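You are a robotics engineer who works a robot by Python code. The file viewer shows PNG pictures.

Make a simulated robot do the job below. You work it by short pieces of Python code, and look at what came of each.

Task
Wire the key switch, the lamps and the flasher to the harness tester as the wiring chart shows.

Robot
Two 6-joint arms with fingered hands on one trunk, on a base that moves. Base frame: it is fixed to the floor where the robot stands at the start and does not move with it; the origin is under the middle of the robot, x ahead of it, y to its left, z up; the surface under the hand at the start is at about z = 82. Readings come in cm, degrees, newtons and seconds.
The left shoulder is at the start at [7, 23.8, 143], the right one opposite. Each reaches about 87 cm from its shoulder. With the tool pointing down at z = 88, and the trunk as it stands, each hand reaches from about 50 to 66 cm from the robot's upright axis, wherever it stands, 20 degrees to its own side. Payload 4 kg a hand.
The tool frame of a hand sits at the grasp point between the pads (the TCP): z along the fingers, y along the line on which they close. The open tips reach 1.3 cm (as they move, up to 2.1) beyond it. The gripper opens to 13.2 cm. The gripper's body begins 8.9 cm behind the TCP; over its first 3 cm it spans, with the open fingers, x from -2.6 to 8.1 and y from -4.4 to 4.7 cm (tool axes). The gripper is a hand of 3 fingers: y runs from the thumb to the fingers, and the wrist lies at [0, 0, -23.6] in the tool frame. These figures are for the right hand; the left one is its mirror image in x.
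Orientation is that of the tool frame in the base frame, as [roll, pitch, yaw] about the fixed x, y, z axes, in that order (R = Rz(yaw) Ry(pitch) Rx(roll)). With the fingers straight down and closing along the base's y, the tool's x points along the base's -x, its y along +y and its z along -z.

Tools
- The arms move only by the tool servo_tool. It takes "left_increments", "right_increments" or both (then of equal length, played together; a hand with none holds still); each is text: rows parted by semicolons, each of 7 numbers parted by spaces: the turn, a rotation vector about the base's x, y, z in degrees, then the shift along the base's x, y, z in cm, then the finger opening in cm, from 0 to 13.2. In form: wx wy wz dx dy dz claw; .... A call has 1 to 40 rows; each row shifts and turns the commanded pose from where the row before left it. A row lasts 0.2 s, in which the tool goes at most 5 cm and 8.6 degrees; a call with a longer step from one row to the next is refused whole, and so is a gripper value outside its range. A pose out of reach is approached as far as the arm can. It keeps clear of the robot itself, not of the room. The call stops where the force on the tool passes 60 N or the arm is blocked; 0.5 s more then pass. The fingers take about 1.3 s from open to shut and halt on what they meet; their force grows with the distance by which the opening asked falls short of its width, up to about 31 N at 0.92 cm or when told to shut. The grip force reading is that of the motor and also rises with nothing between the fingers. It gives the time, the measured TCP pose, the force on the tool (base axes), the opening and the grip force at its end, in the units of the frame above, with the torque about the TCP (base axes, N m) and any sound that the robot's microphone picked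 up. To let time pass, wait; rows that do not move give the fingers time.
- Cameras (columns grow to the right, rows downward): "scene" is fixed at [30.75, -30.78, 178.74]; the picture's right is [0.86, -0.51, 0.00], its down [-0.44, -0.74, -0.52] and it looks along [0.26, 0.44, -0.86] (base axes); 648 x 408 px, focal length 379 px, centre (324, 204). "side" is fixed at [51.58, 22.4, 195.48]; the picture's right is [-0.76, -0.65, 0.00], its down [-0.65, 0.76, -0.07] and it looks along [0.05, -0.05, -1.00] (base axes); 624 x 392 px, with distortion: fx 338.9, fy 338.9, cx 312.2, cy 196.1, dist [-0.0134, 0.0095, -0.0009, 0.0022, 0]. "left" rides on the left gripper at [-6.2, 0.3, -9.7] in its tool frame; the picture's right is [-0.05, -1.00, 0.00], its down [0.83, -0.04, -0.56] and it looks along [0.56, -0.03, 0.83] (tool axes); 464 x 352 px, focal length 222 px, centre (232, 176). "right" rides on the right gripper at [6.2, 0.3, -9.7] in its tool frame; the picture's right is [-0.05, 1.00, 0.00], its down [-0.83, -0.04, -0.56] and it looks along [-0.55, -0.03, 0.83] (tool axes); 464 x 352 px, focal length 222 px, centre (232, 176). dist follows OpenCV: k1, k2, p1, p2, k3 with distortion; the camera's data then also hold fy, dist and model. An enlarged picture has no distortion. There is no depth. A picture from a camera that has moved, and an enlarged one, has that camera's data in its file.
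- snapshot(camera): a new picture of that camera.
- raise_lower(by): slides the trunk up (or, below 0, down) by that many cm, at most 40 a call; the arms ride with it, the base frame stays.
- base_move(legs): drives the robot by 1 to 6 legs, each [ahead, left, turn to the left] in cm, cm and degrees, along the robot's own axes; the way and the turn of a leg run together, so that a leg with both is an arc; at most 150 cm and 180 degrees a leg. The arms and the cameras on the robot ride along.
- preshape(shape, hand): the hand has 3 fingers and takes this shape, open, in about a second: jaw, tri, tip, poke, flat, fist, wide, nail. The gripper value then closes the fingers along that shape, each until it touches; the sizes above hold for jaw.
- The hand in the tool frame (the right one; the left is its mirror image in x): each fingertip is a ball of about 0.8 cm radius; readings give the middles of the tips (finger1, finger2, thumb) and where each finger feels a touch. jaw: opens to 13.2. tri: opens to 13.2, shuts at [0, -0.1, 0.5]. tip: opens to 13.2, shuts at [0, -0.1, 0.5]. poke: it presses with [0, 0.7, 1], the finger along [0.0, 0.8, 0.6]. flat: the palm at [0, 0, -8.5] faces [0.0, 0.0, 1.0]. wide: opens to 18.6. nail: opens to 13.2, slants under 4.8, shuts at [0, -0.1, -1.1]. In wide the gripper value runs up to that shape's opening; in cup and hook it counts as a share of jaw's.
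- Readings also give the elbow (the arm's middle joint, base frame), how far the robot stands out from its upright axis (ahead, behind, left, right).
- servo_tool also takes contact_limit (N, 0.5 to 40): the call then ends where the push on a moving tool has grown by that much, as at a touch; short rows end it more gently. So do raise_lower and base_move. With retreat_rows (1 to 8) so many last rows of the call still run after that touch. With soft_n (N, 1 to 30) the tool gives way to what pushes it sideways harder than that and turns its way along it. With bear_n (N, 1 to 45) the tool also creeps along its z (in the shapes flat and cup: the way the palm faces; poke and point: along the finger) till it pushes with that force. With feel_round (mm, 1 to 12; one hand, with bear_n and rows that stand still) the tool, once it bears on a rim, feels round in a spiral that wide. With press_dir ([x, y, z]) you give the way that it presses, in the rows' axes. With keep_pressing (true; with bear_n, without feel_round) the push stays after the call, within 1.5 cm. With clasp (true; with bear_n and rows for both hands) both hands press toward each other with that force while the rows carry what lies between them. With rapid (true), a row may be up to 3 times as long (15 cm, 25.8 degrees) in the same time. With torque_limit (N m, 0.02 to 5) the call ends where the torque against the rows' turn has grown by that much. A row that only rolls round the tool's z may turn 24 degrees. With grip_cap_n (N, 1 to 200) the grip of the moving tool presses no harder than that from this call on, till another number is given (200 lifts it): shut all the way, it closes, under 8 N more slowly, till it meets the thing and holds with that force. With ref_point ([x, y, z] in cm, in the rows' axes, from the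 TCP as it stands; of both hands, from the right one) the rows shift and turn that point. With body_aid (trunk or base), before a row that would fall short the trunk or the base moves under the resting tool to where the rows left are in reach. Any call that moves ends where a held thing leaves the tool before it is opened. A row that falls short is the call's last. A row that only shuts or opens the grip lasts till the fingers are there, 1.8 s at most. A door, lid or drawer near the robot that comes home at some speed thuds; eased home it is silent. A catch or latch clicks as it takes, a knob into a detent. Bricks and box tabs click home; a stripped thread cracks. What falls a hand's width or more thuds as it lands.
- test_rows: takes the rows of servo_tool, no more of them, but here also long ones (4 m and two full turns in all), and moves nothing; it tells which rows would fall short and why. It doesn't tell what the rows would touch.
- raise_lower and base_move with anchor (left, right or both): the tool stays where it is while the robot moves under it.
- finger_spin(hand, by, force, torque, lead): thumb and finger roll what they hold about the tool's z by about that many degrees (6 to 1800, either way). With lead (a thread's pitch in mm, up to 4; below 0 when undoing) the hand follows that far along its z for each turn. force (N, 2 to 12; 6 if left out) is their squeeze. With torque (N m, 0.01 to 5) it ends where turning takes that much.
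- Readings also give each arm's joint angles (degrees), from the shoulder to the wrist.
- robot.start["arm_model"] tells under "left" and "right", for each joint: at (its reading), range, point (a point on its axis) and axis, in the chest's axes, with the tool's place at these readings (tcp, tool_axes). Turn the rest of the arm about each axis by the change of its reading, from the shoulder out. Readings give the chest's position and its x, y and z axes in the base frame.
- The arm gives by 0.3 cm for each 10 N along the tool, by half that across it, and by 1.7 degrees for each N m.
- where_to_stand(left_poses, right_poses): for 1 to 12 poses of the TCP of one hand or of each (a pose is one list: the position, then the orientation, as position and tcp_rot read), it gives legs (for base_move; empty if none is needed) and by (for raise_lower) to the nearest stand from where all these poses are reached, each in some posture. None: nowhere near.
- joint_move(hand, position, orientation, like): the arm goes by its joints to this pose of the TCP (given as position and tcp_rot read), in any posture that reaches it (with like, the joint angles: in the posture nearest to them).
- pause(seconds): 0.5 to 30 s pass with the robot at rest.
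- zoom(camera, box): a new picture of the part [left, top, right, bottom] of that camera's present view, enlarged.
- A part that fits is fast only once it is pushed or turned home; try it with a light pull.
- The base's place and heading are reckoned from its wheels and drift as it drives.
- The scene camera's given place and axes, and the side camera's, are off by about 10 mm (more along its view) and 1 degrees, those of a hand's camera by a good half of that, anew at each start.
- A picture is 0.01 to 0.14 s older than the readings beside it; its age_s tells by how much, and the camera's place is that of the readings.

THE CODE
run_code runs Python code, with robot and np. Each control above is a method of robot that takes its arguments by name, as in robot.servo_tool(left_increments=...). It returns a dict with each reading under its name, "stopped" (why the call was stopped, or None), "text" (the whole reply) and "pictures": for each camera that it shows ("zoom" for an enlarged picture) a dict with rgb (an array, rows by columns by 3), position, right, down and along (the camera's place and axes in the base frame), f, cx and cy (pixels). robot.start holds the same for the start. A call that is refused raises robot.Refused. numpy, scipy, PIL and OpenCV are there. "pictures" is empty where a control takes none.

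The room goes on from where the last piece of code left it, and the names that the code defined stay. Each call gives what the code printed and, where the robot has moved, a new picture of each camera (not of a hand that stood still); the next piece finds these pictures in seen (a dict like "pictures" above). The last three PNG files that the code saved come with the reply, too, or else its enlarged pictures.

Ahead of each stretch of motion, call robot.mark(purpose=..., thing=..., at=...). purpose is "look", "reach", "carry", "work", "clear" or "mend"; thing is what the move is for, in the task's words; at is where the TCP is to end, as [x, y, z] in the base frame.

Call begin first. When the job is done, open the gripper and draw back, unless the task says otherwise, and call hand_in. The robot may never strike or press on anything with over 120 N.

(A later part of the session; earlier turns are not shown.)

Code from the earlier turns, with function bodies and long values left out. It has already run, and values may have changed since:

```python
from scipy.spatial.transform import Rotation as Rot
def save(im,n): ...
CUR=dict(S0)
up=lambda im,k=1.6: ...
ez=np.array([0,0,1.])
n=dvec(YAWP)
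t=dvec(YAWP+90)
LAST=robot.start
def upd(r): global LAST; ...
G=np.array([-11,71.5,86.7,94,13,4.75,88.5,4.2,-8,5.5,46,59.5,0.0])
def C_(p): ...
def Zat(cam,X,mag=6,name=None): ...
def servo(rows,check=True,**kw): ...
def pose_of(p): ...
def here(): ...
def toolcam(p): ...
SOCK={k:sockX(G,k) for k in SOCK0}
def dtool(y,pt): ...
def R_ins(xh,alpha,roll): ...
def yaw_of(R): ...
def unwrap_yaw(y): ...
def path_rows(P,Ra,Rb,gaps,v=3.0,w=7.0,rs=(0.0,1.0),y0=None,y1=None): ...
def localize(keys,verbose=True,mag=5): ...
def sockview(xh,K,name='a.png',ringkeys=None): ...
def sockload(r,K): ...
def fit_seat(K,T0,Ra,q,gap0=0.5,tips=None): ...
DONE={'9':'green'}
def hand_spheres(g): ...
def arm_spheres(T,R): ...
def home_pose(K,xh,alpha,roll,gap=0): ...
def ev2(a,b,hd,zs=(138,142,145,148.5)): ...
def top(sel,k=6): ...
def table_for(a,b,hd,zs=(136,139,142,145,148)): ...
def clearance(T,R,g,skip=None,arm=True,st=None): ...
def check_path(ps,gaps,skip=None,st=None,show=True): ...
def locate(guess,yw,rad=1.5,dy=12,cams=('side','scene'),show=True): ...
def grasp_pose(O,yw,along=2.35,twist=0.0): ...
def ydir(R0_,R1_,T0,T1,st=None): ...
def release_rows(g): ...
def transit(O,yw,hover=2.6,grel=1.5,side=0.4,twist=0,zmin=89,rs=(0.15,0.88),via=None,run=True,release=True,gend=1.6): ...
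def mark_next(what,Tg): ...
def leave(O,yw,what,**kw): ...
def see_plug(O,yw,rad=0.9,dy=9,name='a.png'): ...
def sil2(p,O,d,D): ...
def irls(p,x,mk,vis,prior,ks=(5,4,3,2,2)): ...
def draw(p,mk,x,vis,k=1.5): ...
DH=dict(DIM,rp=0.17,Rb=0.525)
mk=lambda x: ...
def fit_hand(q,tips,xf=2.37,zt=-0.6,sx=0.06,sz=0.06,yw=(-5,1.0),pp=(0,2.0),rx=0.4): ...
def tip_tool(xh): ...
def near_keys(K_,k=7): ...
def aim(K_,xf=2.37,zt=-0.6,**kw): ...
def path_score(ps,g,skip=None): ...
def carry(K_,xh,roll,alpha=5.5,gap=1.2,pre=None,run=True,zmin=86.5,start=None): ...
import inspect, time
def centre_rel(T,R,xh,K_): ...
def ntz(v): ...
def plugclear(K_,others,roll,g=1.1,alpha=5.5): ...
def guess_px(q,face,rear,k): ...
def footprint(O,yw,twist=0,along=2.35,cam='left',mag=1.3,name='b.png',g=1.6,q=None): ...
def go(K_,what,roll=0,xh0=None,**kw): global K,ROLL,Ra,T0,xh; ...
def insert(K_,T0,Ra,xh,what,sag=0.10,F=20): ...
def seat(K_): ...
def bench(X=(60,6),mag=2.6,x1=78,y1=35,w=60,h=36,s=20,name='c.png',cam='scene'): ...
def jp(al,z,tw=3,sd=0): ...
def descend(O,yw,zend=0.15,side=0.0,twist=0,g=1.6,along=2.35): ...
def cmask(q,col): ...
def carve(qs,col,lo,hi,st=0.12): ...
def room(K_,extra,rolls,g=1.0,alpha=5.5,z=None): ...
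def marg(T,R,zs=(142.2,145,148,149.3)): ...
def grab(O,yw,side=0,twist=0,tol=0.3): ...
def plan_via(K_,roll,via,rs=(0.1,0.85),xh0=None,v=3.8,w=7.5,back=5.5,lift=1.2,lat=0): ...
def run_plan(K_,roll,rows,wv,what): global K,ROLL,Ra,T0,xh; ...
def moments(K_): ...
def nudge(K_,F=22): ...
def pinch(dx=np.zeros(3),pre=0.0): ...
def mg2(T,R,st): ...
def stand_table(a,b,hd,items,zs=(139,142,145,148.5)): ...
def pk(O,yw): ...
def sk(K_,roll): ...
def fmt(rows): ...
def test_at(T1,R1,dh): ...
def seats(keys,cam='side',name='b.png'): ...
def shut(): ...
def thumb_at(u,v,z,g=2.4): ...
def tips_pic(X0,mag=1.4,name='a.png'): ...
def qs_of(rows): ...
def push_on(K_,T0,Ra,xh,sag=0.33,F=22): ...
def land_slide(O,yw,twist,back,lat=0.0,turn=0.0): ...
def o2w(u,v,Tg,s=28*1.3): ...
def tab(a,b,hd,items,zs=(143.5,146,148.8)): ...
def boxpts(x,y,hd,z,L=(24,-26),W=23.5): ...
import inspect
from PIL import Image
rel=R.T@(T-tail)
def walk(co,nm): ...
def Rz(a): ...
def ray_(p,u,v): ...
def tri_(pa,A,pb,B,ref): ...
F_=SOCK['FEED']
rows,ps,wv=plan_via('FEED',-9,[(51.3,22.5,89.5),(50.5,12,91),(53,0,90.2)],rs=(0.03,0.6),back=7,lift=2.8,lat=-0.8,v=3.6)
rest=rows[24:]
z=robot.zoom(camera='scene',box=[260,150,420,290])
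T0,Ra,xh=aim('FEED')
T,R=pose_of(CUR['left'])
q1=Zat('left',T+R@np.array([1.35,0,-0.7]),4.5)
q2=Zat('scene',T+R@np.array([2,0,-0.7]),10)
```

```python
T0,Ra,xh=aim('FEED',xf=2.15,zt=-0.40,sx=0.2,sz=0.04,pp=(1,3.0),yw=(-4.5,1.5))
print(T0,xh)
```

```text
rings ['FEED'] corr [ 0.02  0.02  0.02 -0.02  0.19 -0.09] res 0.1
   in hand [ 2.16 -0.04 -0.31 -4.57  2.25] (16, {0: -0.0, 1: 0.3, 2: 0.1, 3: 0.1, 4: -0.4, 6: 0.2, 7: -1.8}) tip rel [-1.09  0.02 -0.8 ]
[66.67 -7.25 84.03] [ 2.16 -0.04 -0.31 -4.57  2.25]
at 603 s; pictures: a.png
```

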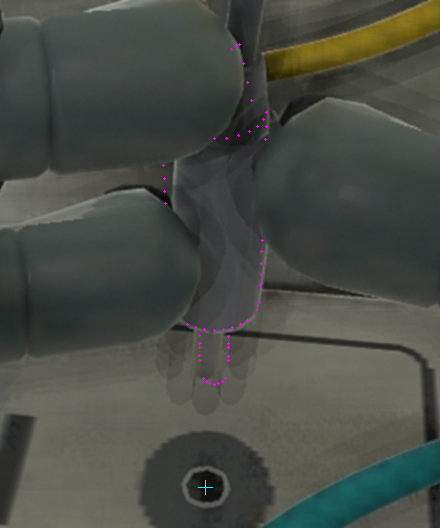

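```python
from scipy.optimize import least_squares
import cv2
g_=cv2.cvtColor(q1['rgb'],cv2.COLOR_RGB2GRAY).astype(float)
im_=np.clip((g_-45)*3.2,0,255).astype(np.uint8); im_=cv2.resize(im_[:,150:320],None,fx=3,fy=3,interpolation=cv2.INTER_CUBIC)
im_=cv2.cvtColor(im_,cv2.COLOR_GRAY2RGB)
for v_ in range(0,352,20):
    cv2.line(im_,(0,v_*3+1),(10,v_*3+1),(255,255,0),1); cv2.putText(im_,str(v_),(12,v_*3+5),0,0.4,(255,255,0))
for u_ in range(160,320,20):
    cv2.line(im_,((u_-150)*3+1,0),((u_-150)*3+1,10),(255,255,0),1); cv2.putText(im_,str(u_),((u_-150)*3-10,22),0,0.4,(255,255,0))
save(im_[:930],'a.png'); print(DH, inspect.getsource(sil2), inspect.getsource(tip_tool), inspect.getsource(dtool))
```

```text
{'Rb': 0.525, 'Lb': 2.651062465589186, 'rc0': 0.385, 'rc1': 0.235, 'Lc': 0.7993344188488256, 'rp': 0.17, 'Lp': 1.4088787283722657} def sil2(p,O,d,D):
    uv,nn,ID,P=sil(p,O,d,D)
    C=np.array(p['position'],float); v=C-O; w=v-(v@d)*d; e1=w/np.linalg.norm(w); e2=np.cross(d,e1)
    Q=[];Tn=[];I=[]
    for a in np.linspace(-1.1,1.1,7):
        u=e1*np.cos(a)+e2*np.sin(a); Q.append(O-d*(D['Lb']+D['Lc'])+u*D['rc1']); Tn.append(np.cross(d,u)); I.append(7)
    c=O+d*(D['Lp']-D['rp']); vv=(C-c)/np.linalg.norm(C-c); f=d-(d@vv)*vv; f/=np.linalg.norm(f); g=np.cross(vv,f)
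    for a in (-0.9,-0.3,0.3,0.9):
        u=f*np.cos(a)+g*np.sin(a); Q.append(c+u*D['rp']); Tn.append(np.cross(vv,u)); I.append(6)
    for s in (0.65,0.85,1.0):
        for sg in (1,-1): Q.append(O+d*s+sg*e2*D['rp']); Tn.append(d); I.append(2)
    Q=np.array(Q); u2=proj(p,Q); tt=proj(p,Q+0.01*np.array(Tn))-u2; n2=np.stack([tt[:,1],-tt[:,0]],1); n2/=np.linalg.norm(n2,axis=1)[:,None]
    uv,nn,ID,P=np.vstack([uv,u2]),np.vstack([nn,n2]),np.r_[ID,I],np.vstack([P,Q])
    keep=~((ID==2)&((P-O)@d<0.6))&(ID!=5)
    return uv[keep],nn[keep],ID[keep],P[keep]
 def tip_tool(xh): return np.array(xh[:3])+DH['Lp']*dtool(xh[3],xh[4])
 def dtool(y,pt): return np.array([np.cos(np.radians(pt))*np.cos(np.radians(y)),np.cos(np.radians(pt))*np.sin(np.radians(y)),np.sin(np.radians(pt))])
at 603 s; pictures: a.png
```

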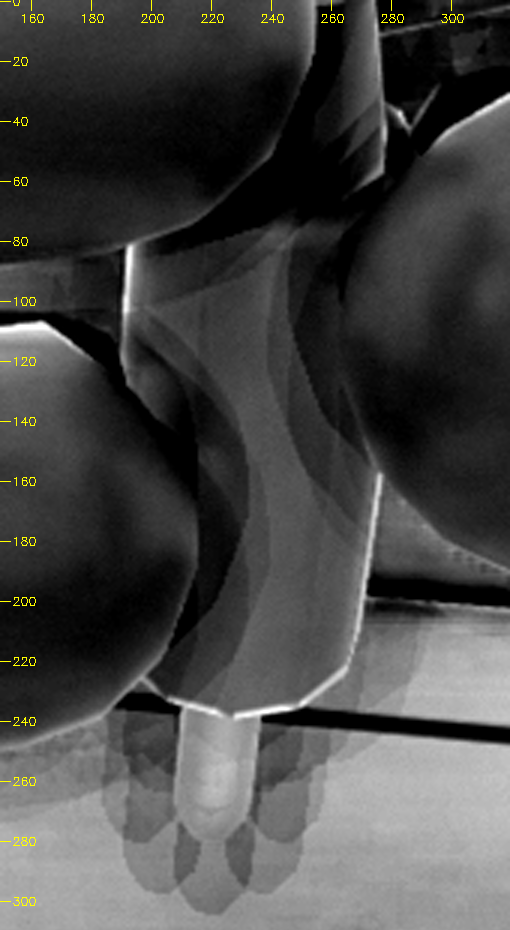

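```python
pt_=toolcam(q1)
def man_res(x,zt,sz):
    O_=np.array(x[:3]); d_=dtool(x[3],x[4]); out=[]
    def axd(u,v):
        o,r_=ray_(pt_,u,v); w=np.cross(r_,d_); w/=np.linalg.norm(w)
        A=np.array([d_,-r_,w]).T; s_=np.linalg.solve(A,o-O_); return abs(s_[2]),s_[0]
    for u,v in [(192.3,83),(191.0,113),(277,160),(272,200)]: out.append(axd(u,v)[0]-DH['Rb']*0.99)
    for u,v in [(210,240),(208.3,263),(236.7,240.7),(234.3,265)]: out.append(axd(u,v)[0]-DH['rp'])
    for u,v in [(227.3,238.7),(250,235.7),(206.7,233),(265.3,222.7)]:
        o,r_=ray_(pt_,u,v); X=o+r_*((O_-o)@d_)/(r_@d_); out.append(np.linalg.norm(X-O_)-DH['Rb'])
    o,r_=ray_(pt_,220.7,280.3); c_=O_+d_*(DH['Lp']-DH['rp']); out.append(2*(np.linalg.norm(np.cross(c_-o,r_))/np.linalg.norm(r_)-DH['rp']))
    for u,v in [(275.3,3),(278.3,40)]:
        a_,s_=axd(u,v); out.append(0.5*(a_-(DH['rc0']+(DH['rc1']-DH['rc0'])*(-s_-DH['Lb'])/DH['Lc'])))
    out.append(0.01*((O_-d_*(x[0]-0.3))[2]-zt)/sz)
    return np.array(out)
for zt in (-0.6,-0.5,-0.4,-0.3,-0.2):
    s_=least_squares(man_res,[2.16,-0.04,-0.31,-3,4],args=(zt,0.005)); print(zt,s_.x.round(2),(100*s_.fun).round(1),round(s_.cost*1e4,1),rel(T0,Ra,s_.x,'FEED').round(2))
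```

```text
-0.6 [ 2.1  -0.02 -0.4  -0.93  6.42] [ 1.1  0.5  0.8  1.7  0.8  0.4 -0.5 -0.  -0.1  0.9 -0.6  0.  -0.1  0.3 -0.3 -0.1] 3.7 [-1.17 -0.08 -0.81]
-0.5 [ 2.2  -0.03 -0.3  -0.91  6.12] [ 1.7  1.1  1.4  2.2  1.1  0.7 -0.4  0.1 -0.   1.  -0.5  0.3 -0.3  0.7  0.2 -0.2] 7.6 [-1.06 -0.09 -0.89]
-0.4 [ 2.3  -0.05 -0.2  -0.88  5.82] [ 2.4  1.8  1.9  2.7  1.4  1.  -0.4  0.1  0.   1.1 -0.3  0.6 -0.4  1.2  0.7 -0.3] 13.5 [-0.95 -0.1  -0.98]
-0.3 [ 2.4  -0.06 -0.1  -0.86  5.52] [ 3.1  2.4  2.4  3.2  1.7  1.2 -0.3  0.2  0.1  1.2 -0.2  0.9 -0.6  1.7  1.1 -0.5] 21.5 [-0.84 -0.11 -1.06]
-0.2 [ 2.49 -0.08 -0.   -0.84  5.21] [ 3.7  3.1  3.   3.7  1.9  1.5 -0.2  0.2  0.2  1.4 -0.1  1.1 -0.8  2.1  1.6 -0.6] 31.6 [-0.74 -0.11 -1.14]
at 603 s; pictures: none, as the robot has not moved
```

```python
xh=np.array([2.2,-0.03,-0.3,-0.9,6.1])
ok=insert('FEED',T0,Ra,xh,'grey lead plug into flasher FEED',sag=0.28,F=20)
print(ok)
T,R=pose_of(CUR['left']); q=Zat('left',T+R@np.array([1.35,0,-0.7]),3.3); save(up(q['rgb'],1.5),'a.png')
```

```text
tip [-1.06 -0.1  -0.89] centre [-4.66  0.15 -0.87] lateral after entry [ 0.   -0.24  0.26]
t 604.5 stop None | pos [67.85, -7.38, 85.11] rot [171.5, -6.0, -14.2] F [-4.3, 0.8, 1.2] gap 0.03 grip 28.1 q [21.4, 12.5, 0.0, 50.7, 18.8, -64.5, -72.8] chest 148.47
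    ['left_touch: [[-0.74, 0.31, -0.33], [1.07, 0.56, -0.31], [0.33, -0.57, -0.34]]']
   load n,t,z [-4.4  0.   1.2]  moment at socket n,t,z [ 0.01  0.02 -0.  ]
   depth 0.27 moved t,z 0.29 1.0
t 606.5 stop None | pos [68.9, -7.82, 85.15] rot [171.5, -5.4, -14.0] F [-13.6, 3.1, 0.6] gap 0.0 grip 28.3 q [25.8, 12.6, 0.0, 43.8, 19.1, -62.9, -74.4] chest 148.56
    ['left_touch: [[-0.73, 0.33, -0.35], [1.04, 0.42, -0.3], [0.27, -0.65, -0.39]]', 'heard: snap']
   load n,t,z [-13.9   0.6   0.6]  moment at socket n,t,z [ 0.02 -0.01  0.08]
   depth 1.38 moved t,z 0.05 1.04
True
at 606 s; pictures: scene, left, side, a.png
```

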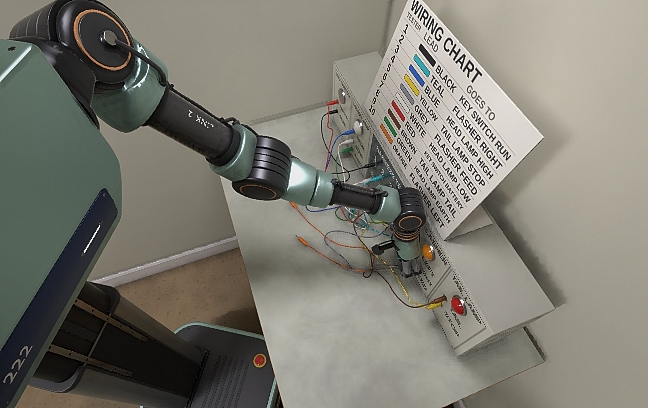

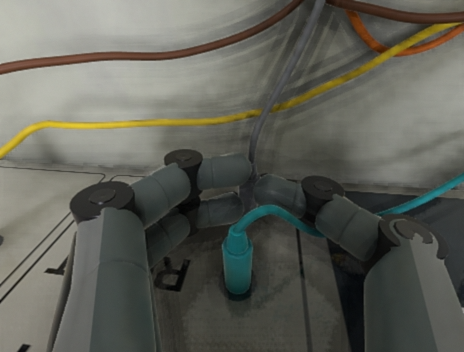

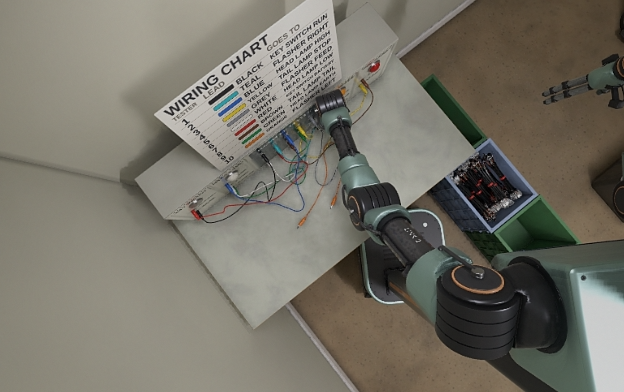

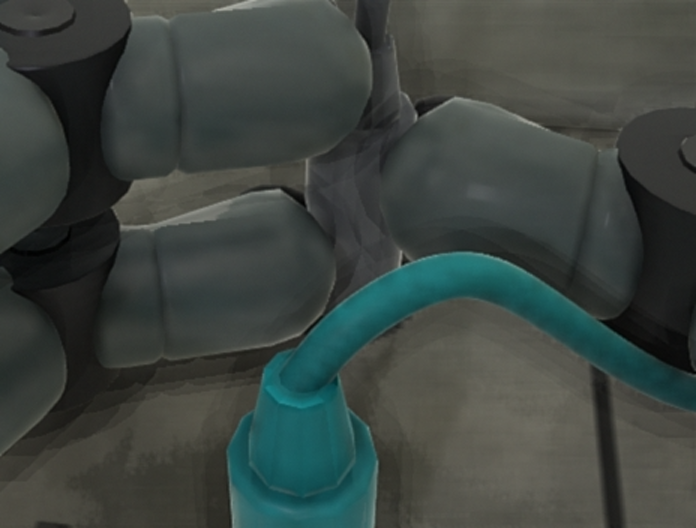

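```python
DONE['FEED']='grey'
z=robot.zoom(camera='side',box=[270,130,374,235]); Image.fromarray(z['pictures']['zoom']['rgb']).save('a.png')
z=robot.zoom(camera='scene',box=[280,195,400,290]); Image.fromarray(z['pictures']['zoom']['rgb']).save('b.png')
bench(X=(55,10),mag=3.2,x1=72,y1=34,w=46,h=32,s=20,name='c.png',cam='scene')
```

```text
at 606 s; pictures: a.png, b.png, c.png
```

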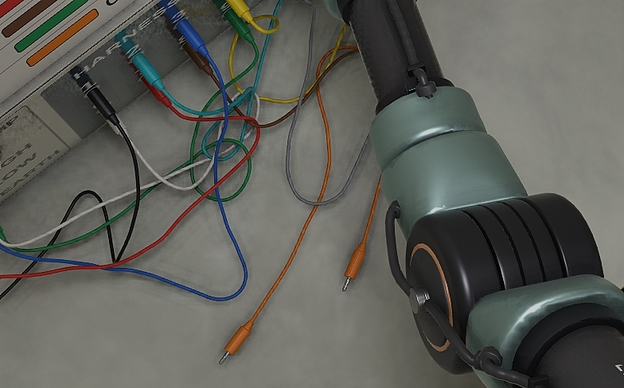

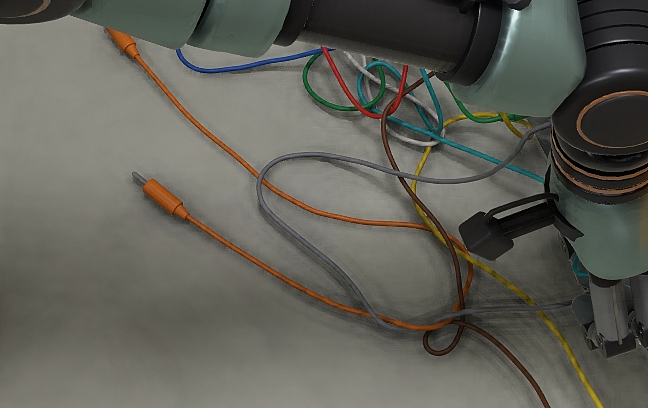

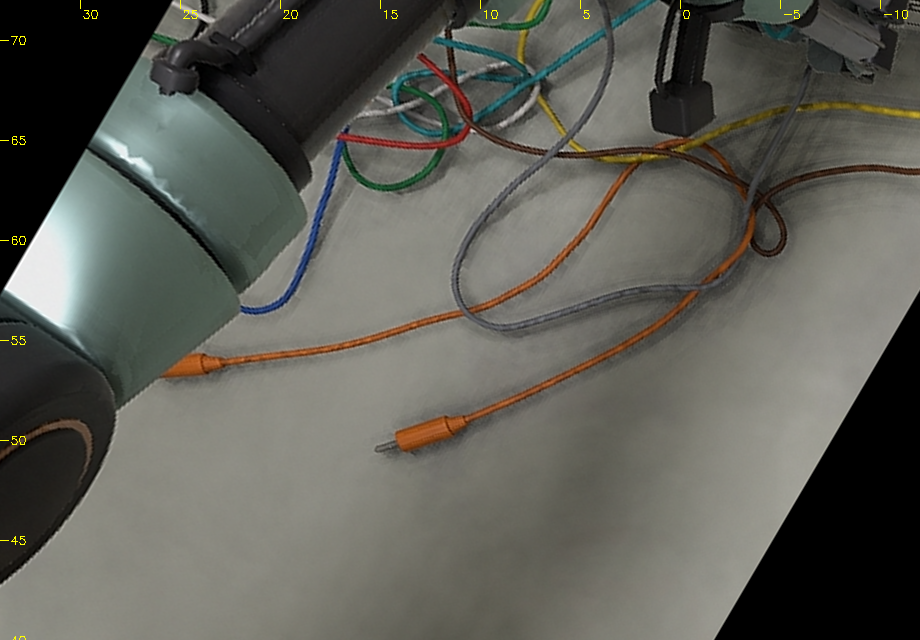

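```python
OA,ywA=locate((49.8,14.0),108,rad=1.2,dy=12)
O,yw=locate((53.3,26.3),97,rad=1.5,dy=12,cams=('side',))
print(OA,ywA,O,yw)
q=Zat('side',O,6); footprint(O,yw,0,2.35,q=q,name='a.png')
room('10',{},[8,10,12,14,16],0.8)
```

```text
locate side [49.89 13.89 82.49] 108.2 6.3 0.27
   locate scene [49.9  13.86 82.49] 108.3 6.6 0.15
   locate side [53.61 26.17 82.49] 94.4 6.2 0.18
[49.9  13.86 82.49] 108.2617689893087 [53.61 26.17 82.49] 94.407680806331
10 {} roll 8 {'panel': 0.54, 'chart': 1.03, 'table': 5.41, 'lamp': 3.11, 'plugs': -0.38} [28, 34, 33]
10 {} roll 10 {'panel': 0.54, 'chart': 0.98, 'table': 5.37, 'lamp': 2.81, 'plugs': -0.32} [27, 33, 32]
10 {} roll 12 {'panel': 0.54, 'chart': 0.93, 'table': 5.25, 'lamp': 2.51, 'plugs': -0.21} [27, 32, 31]
10 {} roll 14 {'panel': 0.54, 'chart': 0.86, 'table': 5.14, 'lamp': 2.23, 'plugs': -0.05} [26, 32, 29]
10 {} roll 16 {'panel': 0.54, 'chart': 0.79, 'table': 5.02, 'lamp': 1.97, 'plugs': -0.19} [26, 32, 27]
at 606 s; pictures: l.png, a.png
```

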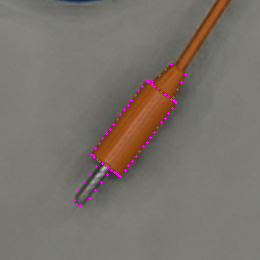

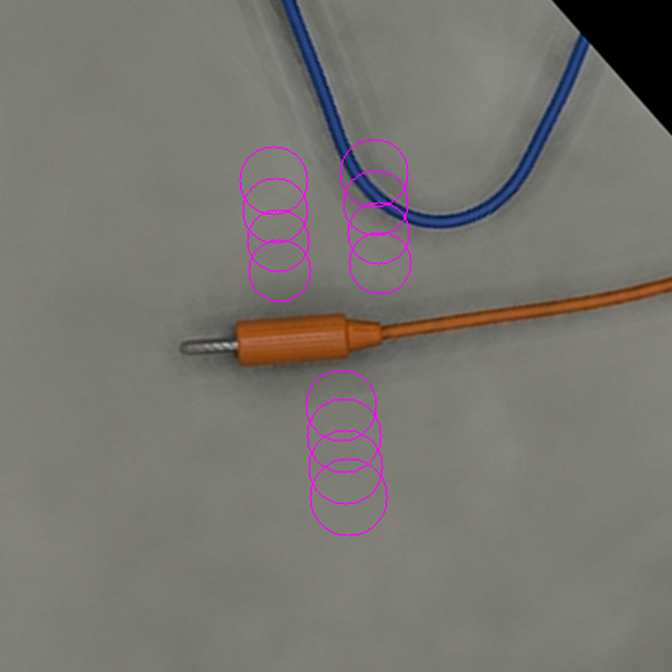

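```python
via=[(59.5,-4.5,90),(54,10,89.5),(53.6,21,86.8)]
rows,Tg=transit(O,yw,hover=2.2,grel=1.0,side=0,twist=0,via=via,run=False)
P_=here()[0].copy()
for r_ in rows[:10]:
    P_=P_+np.array(r_[3:6]); print(np.round([(P_-F_)@n,(P_-F_)@t,P_[2]-F_[2]],1),np.round(r_[:3],1),r_[6])
```

```text
path 20 rows {'panel': 0.7, 'chart': 0.7, 'wall': 16.8, 'table': 2.2, 'lamp': 0.6, 'plugs': 0.8, 'ik': 23.2, 'jump': 14}
[-2.6 -0.1 -0.4] [0 0 0] 0
[-2.8 -0.1 -0.4] [0 0 0] 1.0
[-2.8 -0.1 -0.4] [0 0 0] 1.0
[-3.5 -0.1 -0.3] [0. 0. 0.] 1.0
[-5.5 -0.1  0.3] [0. 0. 0.] 1.0
[-8.5  0.1  2.2] [0. 0. 0.] 1.0
[-11.3   0.7   4. ] [0.6 0.2 6.7] 1.0
[-13.1   1.7   4.6] [0.6 0.3 7.6] 1.6
[-14.5   2.9   4.6] [0.6 0.4 7.6] 1.6
[-15.7   4.3   4.5] [0.5 0.5 7.6] 1.6
at 606 s; pictures: none, as the robot has not moved
```

```python
leave(O,yw,'first plug of the orange lead',hover=2.2,grel=1.0,side=0,twist=0,via=via)
time.sleep(0.5)
O,yw=see_plug(O,yw,0.9,9)
footprint(O,yw,0,2.35,name='b.png')
print(seats(['5','FEED','RIGHT','4','9'],name='c.png'))
```

```text
path 20 rows {'panel': 0.7, 'chart': 0.7, 'wall': 16.8, 'table': 2.2, 'lamp': 0.6, 'plugs': 0.8, 'ik': 23.2, 'jump': 14}
   path 20 rows {'panel': 0.7, 'chart': 0.7, 'wall': 16.8, 'table': 2.2, 'lamp': 0.6, 'plugs': 0.8, 'ik': 23.2, 'jump': 14}
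t 611.4 stop None | pos [53.6, 23.71, 84.1] rot [179.8, -1.0, 94.1] F [0.8, 0.4, 0.3] gap 1.52 grip 0.0 q [-31.5, 40.6, 0.0, 90.2, 39.5, -59.1, 47.3] chest 148.5
   seen [53.45 26.04 82.49] 94.1 6.2 0.58 in tool [2.33 0.2  1.68] TCP z cam/read 84.12 84.1
None
at 611 s; pictures: scene, left, side, a.png, b.png, c.png
```

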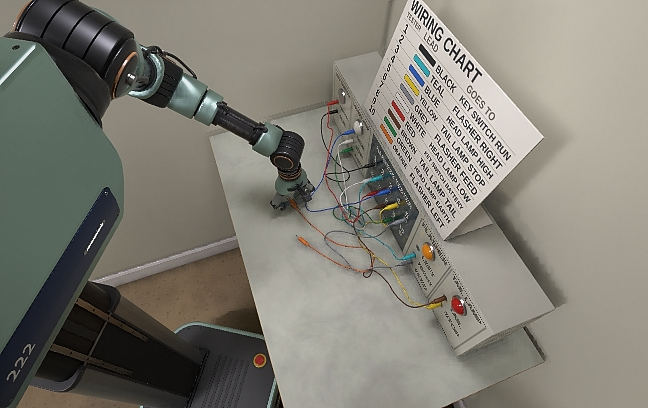

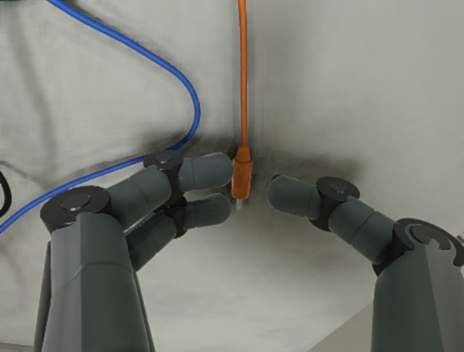

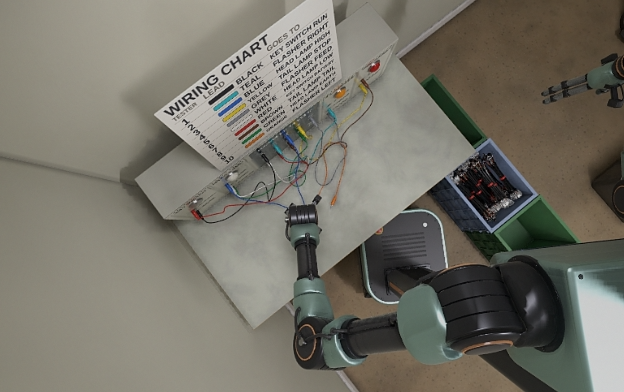

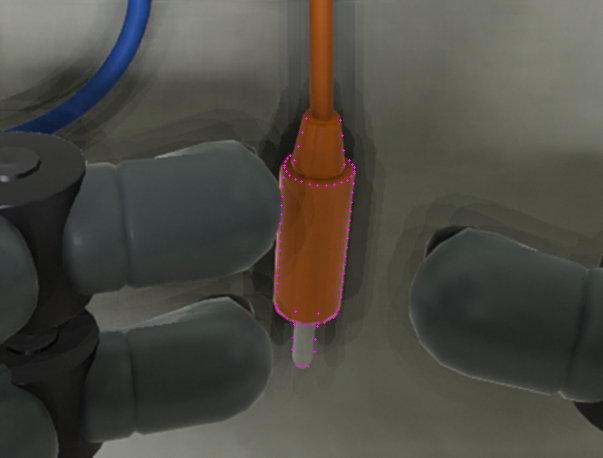

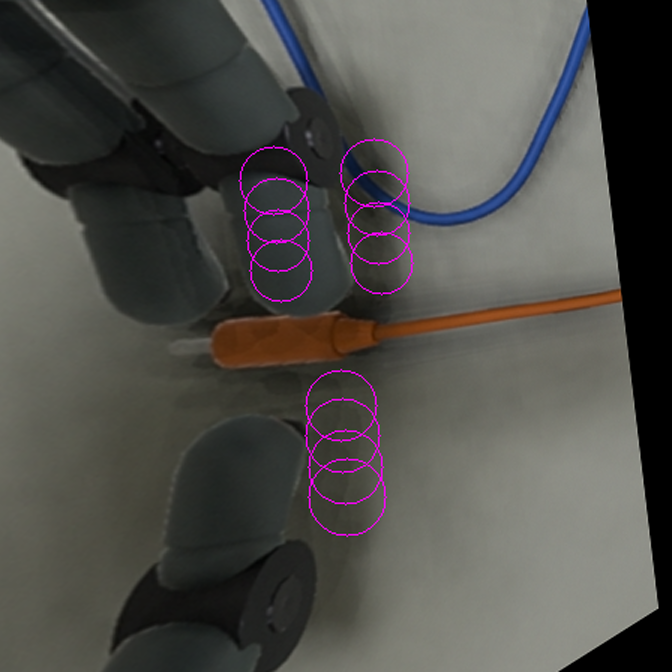

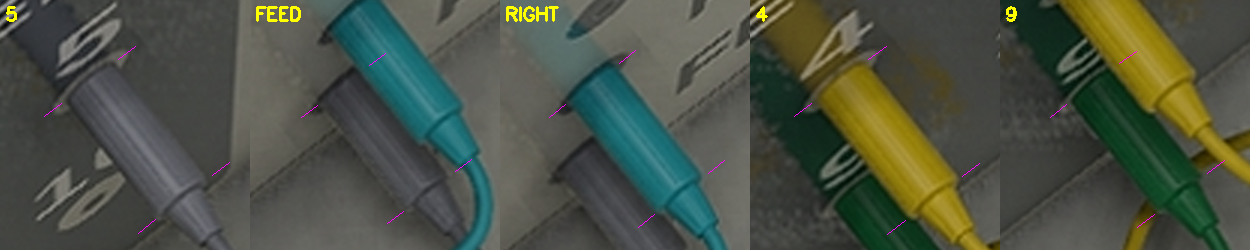

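```python
LIFT=np.zeros(3)
print(grab(O,yw,0,0))
qs=Zat('side',np.array([66,1,88.]),6); qc=Zat('scene',np.array([66,1,88.]),6)
save(qs['rgb'],'b.png'); save(qc['rgb'],'c.png')
```

```text
t 612.8 stop None | pos [53.92, 23.76, 81.79] rot [179.9, 0.0, 94.1] F [0.0, 0.5, 0.6] gap 1.52 grip 0.0 q [-28.1, 37.5, 0.0, 83.6, 39.8, -56.7, 42.0] chest 148.5
   seen [53.62 26.07 82.49] 94.6 6.5 0.64 in tool [ 2.38 -0.21 -0.67] TCP z cam/read 81.83 81.79
t 613.6 stop None | pos [53.91, 23.88, 81.63] rot [179.9, 0.0, 94.0] F [0.7, -1.0, 1.9] gap 1.55 grip 0.0 q [-27.9, 37.3, 0.0, 83.2, 39.7, -56.6, 41.6] chest 148.5
    ['left_touch: [[-1.22, 1.68, -0.27], [1.18, 1.56, -0.3], [0.02, -1.66, -0.29]]']
t 615.4 stop None | pos [53.75, 23.86, 83.75] rot [179.9, 0.0, 94.1] F [-0.2, -0.3, 0.1] gap 0.38 grip 28.2 q [-30.9, 40.7, 0.0, 88.5, 41.1, -57.8, 45.5] chest 148.5
    ['left_touch: [[-0.91, 0.27, -0.76], [1.1, 0.45, -1.04], [0.13, -0.45, -1.04]]']
   tips [[-1.17, 0.75, -1.15], [1.2, 0.91, -1.13], [-0.05, -1.07, -1.31]]
True
at 615 s; pictures: scene, left, side, a.png, b.png, c.png
```

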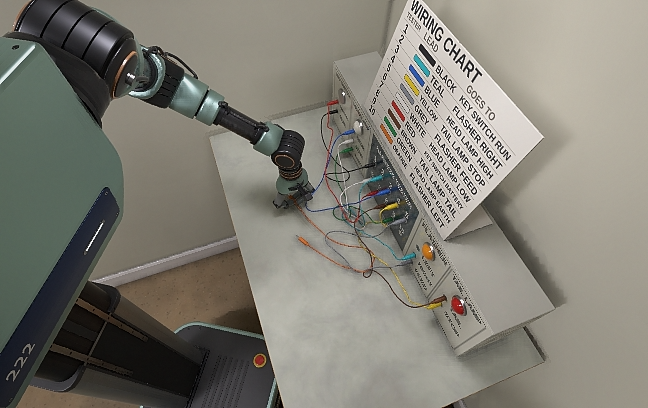

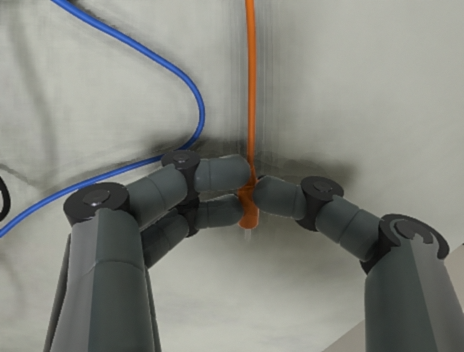

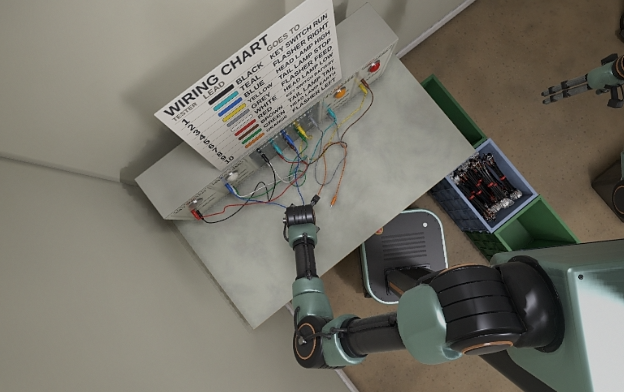

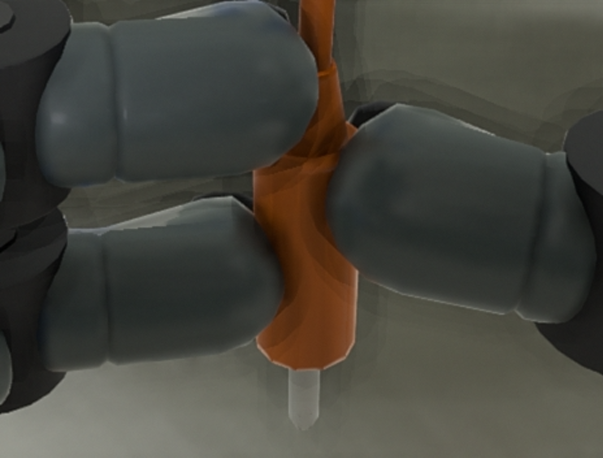

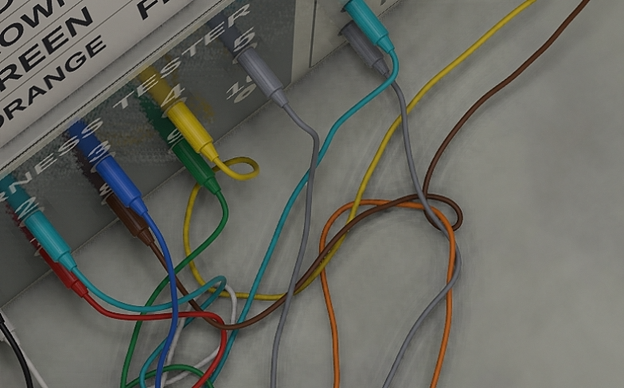

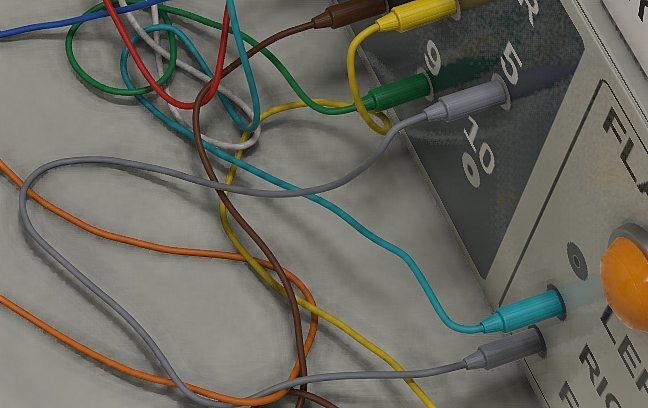

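```python
cs,cc=C_(qs),C_(qc); S_=SOCK['10']
print('grey5'); tri_(cs,[(288,108),(310,130),(315,160),(310,205),(300,255),(288,305),(277,360)],cc,[(425,118),(400,126),(385,145),(355,175),(310,191),(260,192),(215,185),(160,170),(90,159),(45,168)],S_)
print('teal'); tri_(cs,[(396,62),(380,90),(340,122),(315,165),(290,205),(268,255),(245,315)],cc,[(480,329),(450,325),(430,295),(405,257),(360,228),(320,200),(250,170),(200,145),(150,105)],S_)
print('yellow4'); tri_(cs,[(218,160),(235,175),(255,170)],cc,[(380,25),(355,40),(350,70),(358,105),(375,127),(388,128)],S_)
```

```text
grey5
   [68.9 -0.2 94.8] n,t,z rel [-3.6  0.   6.9] 0.1
   [67.4 -0.2 94.3] n,t,z rel [-5.1 -0.3  6.4] 0.2
   [66.6  0.2 91.5] n,t,z rel [-6.   0.   3.6] 0.5
   [65.6  1.6 88.5] n,t,z rel [-7.3  1.2  0.6] 0.1
   [64.5  3.7 86.2] n,t,z rel [-8.7  3.  -1.7] 0.5
   [63.3  5.9 84.3] n,t,z rel [-10.3   5.   -3.6] 0.9
   [61.9  8.5 83. ] n,t,z rel [-12.2   7.3  -4.9] 0.2
teal
   [67.2 -7.2 89.5] n,t,z rel [-4.1 -7.2  1.6] 0.3
   [66.8 -5.5 89.4] n,t,z rel [-4.8 -5.5  1.5] 0.2
   [67.5 -3.  88.1] n,t,z rel [-4.6 -3.   0.2] 0.1
   [67.1 -0.5 87.1] n,t,z rel [-5.4 -0.6 -0.8] 0.6
   [66.8  1.8 85.9] n,t,z rel [-6.1  1.6 -2. ] 0.1
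   [66.1  4.5 84.3] n,t,z rel [-7.3  4.1 -3.6] 0.1
   [65.   7.8 82.9] n,t,z rel [-9.   7.1 -5. ] 0.5
yellow4
   [69.8  4.3 94.9] n,t,z rel [-3.6  4.5  7. ] 0.3
   [69.7  3.2 88.9] n,t,z rel [-3.5  3.4  1. ] 0.0
   [68.   3.4 95. ] n,t,z rel [-5.2  3.4  7.1] 0.2
at 615 s; pictures: none, as the robot has not moved
```

```python
rows,ps,wv=plan_via('10',14,[(53.6,20,89),(53.6,11,91.5),(55.5,3,91)],rs=(0.05,0.7),back=6.0,lift=2.5,lat=-1.5,v=3.4,xh0=np.array([2.38,-0.15,-0.8,-4.5,-1.5]))
for P_,R_ in ps: print(P_.round(1),round(np.degrees(np.arctan2(R_[1,0],R_[0,0]))),np.round([(P_-S_)@n,(P_-S_)@t,P_[2]-S_[2]],1))
```

```text
path 22 rows {'panel': 3.1, 'chart': 3.3, 'wall': 15.9, 'table': 2.8, 'lamp': 4.2, 'plugs': 0.2, 'ik': 18.0, 'jump': 9}
[53.8 23.8 83.8] 94 [-22.8  20.9  -4.1]
[53.8 23.5 84.4] 94 [-22.8  20.7  -3.5]
[53.7 22.6 86.1] 93 [-22.7  19.7  -1.8]
[53.6 21.2 88. ] 86 [-22.5  18.3   0.1]
[53.6 19.9 89. ] 79 [-22.3  17.1   1.1]
[53.6 18.7 89.7] 72 [-22.1  15.8   1.7]
[53.6 17.4 90.2] 64 [-21.9  14.5   2.3]
[53.6 16.  90.7] 57 [-21.6  13.2   2.7]
[53.6 14.6 91. ] 50 [-21.4  11.9   3.1]
[53.6 13.3 91.3] 43 [-21.2  10.6   3.4]
[53.6 12.  91.5] 36 [-20.9   9.3   3.5]
[53.6 10.7 91.5] 29 [-20.7   8.    3.6]
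[53.7  9.4 91.5] 21 [-20.4   6.7   3.5]
[53.9  7.9 91.4] 14 [-19.9   5.3   3.5]
[54.2  6.3 91.3] 7 [-19.3   3.8   3.4]
[54.7  4.8 91.2] 0 [-18.5   2.3   3.3]
[55.3  3.3 91. ] -7 [-17.7   1.    3.1]
[56.6  1.9 90.7] -14 [-16.2  -0.1   2.8]
[59.3  0.4 90. ] -16 [-13.2  -1.1   2.1]
[62.4 -0.  89. ] -16 [-10.1  -1.    1. ]
[65.3  0.5 87.5] -16 [-7.4 -0.  -0.5]
[67.1  0.4 86.9] -16 [-5.5  0.3 -1. ]
[67.8  0.3 86.8] -16 [-4.9  0.3 -1.2]
at 615 s; pictures: none, as the robot has not moved
```

```python
run_plan('10',14,rows,wv,'orange lead plug to tester socket 10')
print(T0,xh)
```

```text
t 620.0 stop None | pos [67.71, 0.37, 86.74] rot [-165.2, -3.7, -15.9] F [-1.8, 0.6, -0.9] gap 0.37 grip 27.5 q [18.9, 10.7, 0.0, 57.5, -5.1, -78.9, -65.5] chest 148.5
    ['left_touch: [[-0.82, 0.3, -0.71], [1.08, 0.37, -1.01], [0.2, -0.45, -0.92]]']
rings ['10'] corr [ 0.02  0.02  0.03 -0.02  0.15 -0.04] res 0.1
   in hand [ 2.43 -0.18 -0.78 -4.51 -2.69] (26, {0: -0.0, 1: -0.4, 2: 0.0, 3: -0.2, 4: -0.3, 6: 0.2, 7: -0.6}) tip rel [-0.99  0.22 -0.22]
[67.96  0.5  86.58] [ 2.43 -0.18 -0.78 -4.51 -2.69]
at 620 s; pictures: scene, left, side, a.png
```

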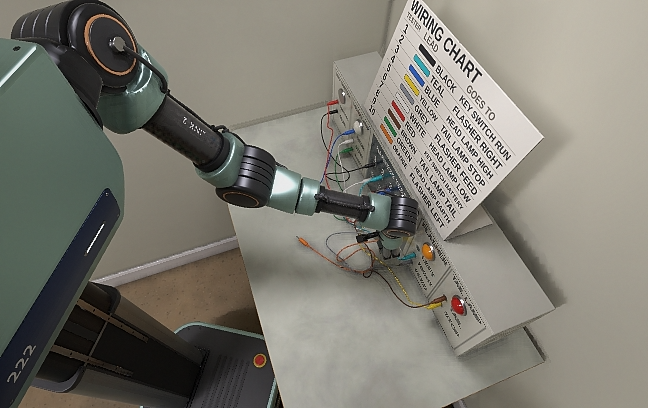

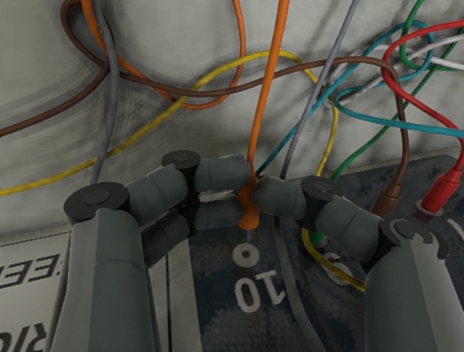

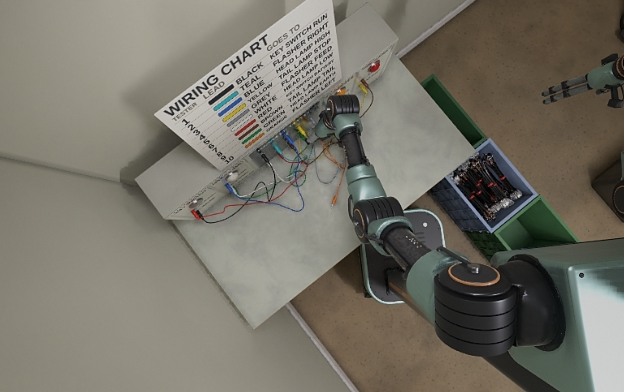

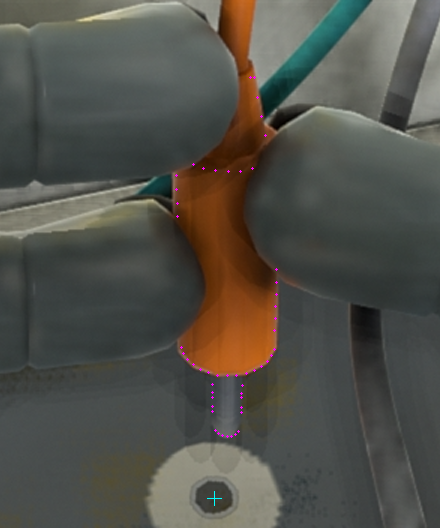

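```python
q=Zat('scene',np.array([68,-4,89.]),8); save(up(q['rgb'],1.4),'a.png')
q=Zat('side',np.array([68,1,91.]),7); save(up(q['rgb'],1.4),'b.png')
r=upd(robot.pause(seconds=0.5)); print(r['left_force'],r.get('left_torque'))
print(clearance(T0,Ra,0.4,arm=False), clearance(T0+2.4*n+0.6*ez-0.1*t,Ra,0.4,arm=False))
```

```text
[-1.2, -0.5, -0.2] [-0.01, -0.04, -0.03]
{'panel': 2.8604008117275157, 'chart': 3.81393402937806, 'wall': 51.02269168719788, 'table': 4.445693671599457, 'lamp': 4.097085222024934, 'plugs': 0.17720491072420907, 'ik': -99} {'panel': 0.46040081172751, 'chart': 1.563934029378053, 'wall': 51.122691687197886, 'table': 5.045693671599452, 'lamp': 2.2989169598479746, 'plugs': -0.09203490014841043, 'ik': -99}
at 621 s; pictures: scene, side, a.png, b.png
```

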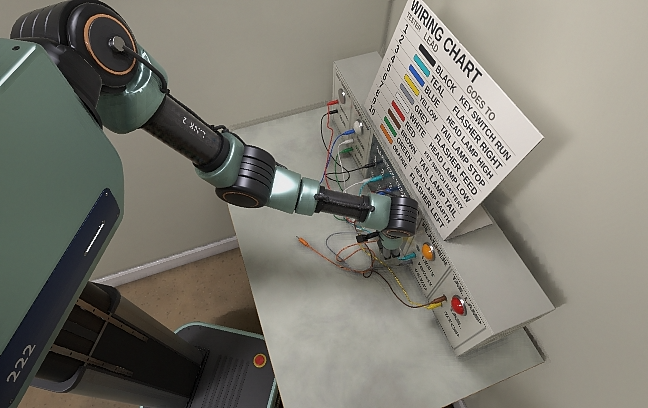

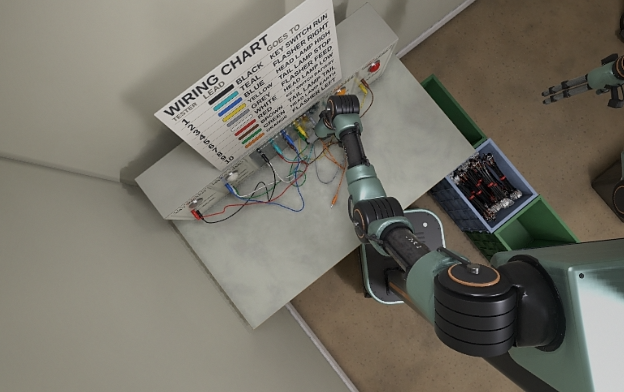

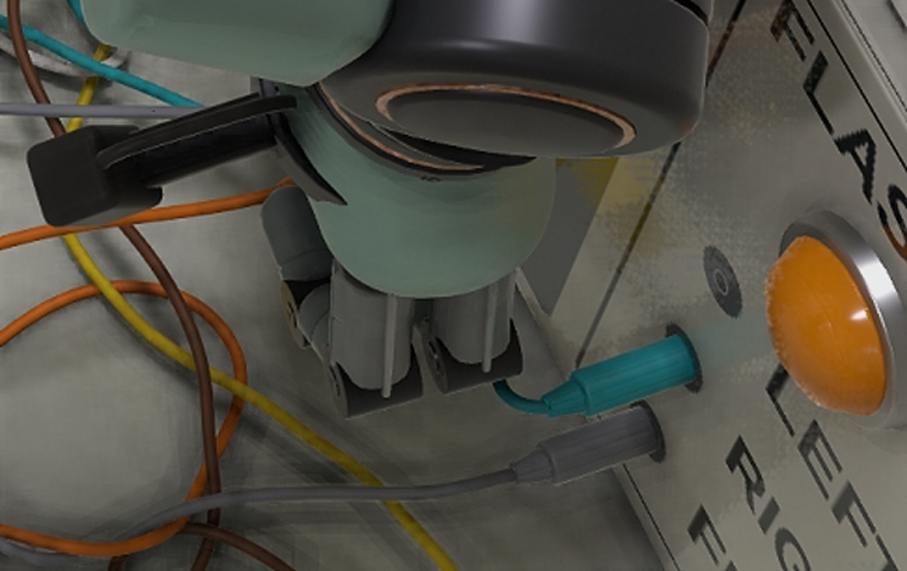

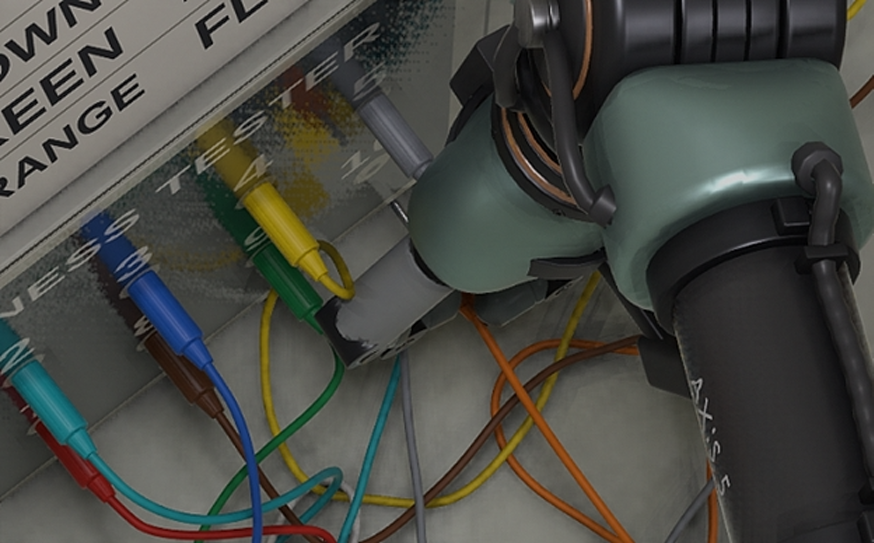

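```python
def plug_clear(T,R,g,k):
    S=hand_spheres(g); X=T+S[:,:3]@R.T; r_=S[:,3]; a_=G[1]-X@n; rho=np.hypot((X-SOCK[k])@t,(X-SOCK[k])[:,2]); best=99
    for s_ in np.arange(0,3.46,0.05):
        rr=0.525 if s_<=2.65 else 0.385-0.15*(s_-2.65)/0.8
        dd=np.hypot(np.maximum(rho-rr,0),a_-s_)-r_; j=dd.argmin()
        if dd[j]<best: best,bj,bs=dd[j],j,s_
    return round(best,2),S[bj].round(1).tolist(),round(bs,1)
r0=rel(T0,Ra,xh,'10'); c0=centre_rel(T0,Ra,xh,'10'); print(r0,c0)
Tf=T0+ntz([1.41-r0[0],-c0[1],-c0[2]])
for dr in (-2,0,1.5,3):
    Q=Rot.from_rotvec(n*np.radians(dr)).as_matrix(); Tq=S_+Q@(Tf-S_)
    print(dr,[(k,plug_clear(Tq,Q@Ra,0.4,k)) for k in ('4','RIGHT','9','5','FEED')])
```

```text
[-0.99  0.22 -0.22] [-4.79  0.34 -0.72]
-2 [('4', (-0.07, [0.0, -4.6, -6.1, 1.1], 2.6)), ('RIGHT', (0.28, [1.2, 5.4, -4.7, 1.0], 2.0)), ('9', (0.84, [0.0, -3.2, -1.6, 1.0], 2.2)), ('5', (0.77, [0.0, -3.9, -7.7, 1.1], 2.6)), ('FEED', (3.35, [1.2, 3.9, -2.6, 0.9], 1.7))]
0 [('4', (0.09, [0.0, -4.6, -6.1, 1.1], 2.6)), ('RIGHT', (0.06, [1.2, 5.4, -4.7, 1.0], 2.0)), ('9', (0.96, [0.0, -3.2, -1.6, 1.0], 2.2)), ('5', (0.54, [0.0, -3.9, -7.7, 1.1], 2.6)), ('FEED', (3.21, [1.2, 3.9, -2.6, 0.9], 1.7))]
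1.5 [('4', (0.22, [0.0, -4.6, -6.1, 1.1], 2.6)), ('RIGHT', (-0.11, [1.2, 5.4, -4.7, 1.0], 2.0)), ('9', (1.04, [0.0, -3.2, -1.6, 1.0], 2.2)), ('5', (0.37, [0.0, -3.9, -7.7, 1.1], 2.6)), ('FEED', (3.11, [1.2, 3.9, -2.6, 0.9], 1.7))]
3 [('4', (0.33, [0.0, -5.2, -4.6, 1.0], 2.4)), ('RIGHT', (-0.26, [1.2, 5.4, -4.7, 1.0], 2.0)), ('9', (1.13, [0.0, -3.2, -1.6, 1.0], 2.2)), ('5', (0.21, [0.0, -3.9, -7.7, 1.1], 2.6)), ('FEED', (3.01, [1.2, 3.9, -2.6, 0.9], 1.7))]
at 621 s; pictures: none, as the robot has not moved
```

```python
ok=insert('10',T0,Ra,xh,'orange lead plug into tester socket 10',sag=0.28,F=22)
print(ok)
T,R=pose_of(CUR['left']); q=Zat('left',T+R@np.array([1.35,0,-0.7]),3.3); save(up(q['rgb'],1.3),'a.png')
q=Zat('scene',np.array([68,-4,89.]),8); save(q['rgb'],'b.png')
q=Zat('side',np.array([68,1,91.]),7); save(q['rgb'],'c.png')
```

```text
tip [-0.99  0.22 -0.22] centre [-4.79  0.34 -0.72] lateral after entry [ 0.   -0.12  0.78]
t 622.0 stop stopped in row 3 (left hand): the force on the tool changed by as much as was asked; the commanded pose now lies on the row's line, as far along as the tool got | pos [68.86, -0.05, 87.2] rot [-165.0, -4.0, -15.9] F [-1.4, -0.3, -1.2] gap 0.36 grip 28.3 q [21.4, 10.8, 0.0, 54.4, -5.3, -78.2, -65.8] chest 148.5
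    ['left_touch: [[-0.91, 0.32, -0.66], [1.07, 0.41, -0.94], [0.03, -0.52, -0.9]]', "stopped in row 3 (left hand): the force on the tool changed by as much as was asked; the commanded pose now lies on the row's line, as far along as the tool got"]
   load n,t,z [-1.3 -0.5 -1.2]  moment at socket n,t,z [ 0.04 -0.16  0.03]
   depth 0.16 moved t,z -0.18 0.46
t 623.6 stop None | pos [69.0, -0.13, 87.23] rot [-164.9, -3.4, -16.1] F [-21.7, 3.3, -2.9] gap 0.32 grip 28.4 q [23.2, 10.9, 0.0, 51.6, -5.3, -77.8, -66.5] chest 148.44
    ['left_touch: [[-0.9, 0.33, -0.69], [1.13, 0.38, -0.87], [0.11, -0.42, -0.93]]']
   load n,t,z [-21.9  -0.6  -2.9]  moment at socket n,t,z [ 0.01 -0.2   0.05]
   depth 0.31 moved t,z -0.23 0.49
False
at 624 s; pictures: scene, left, side, a.png, b.png, c.png
```

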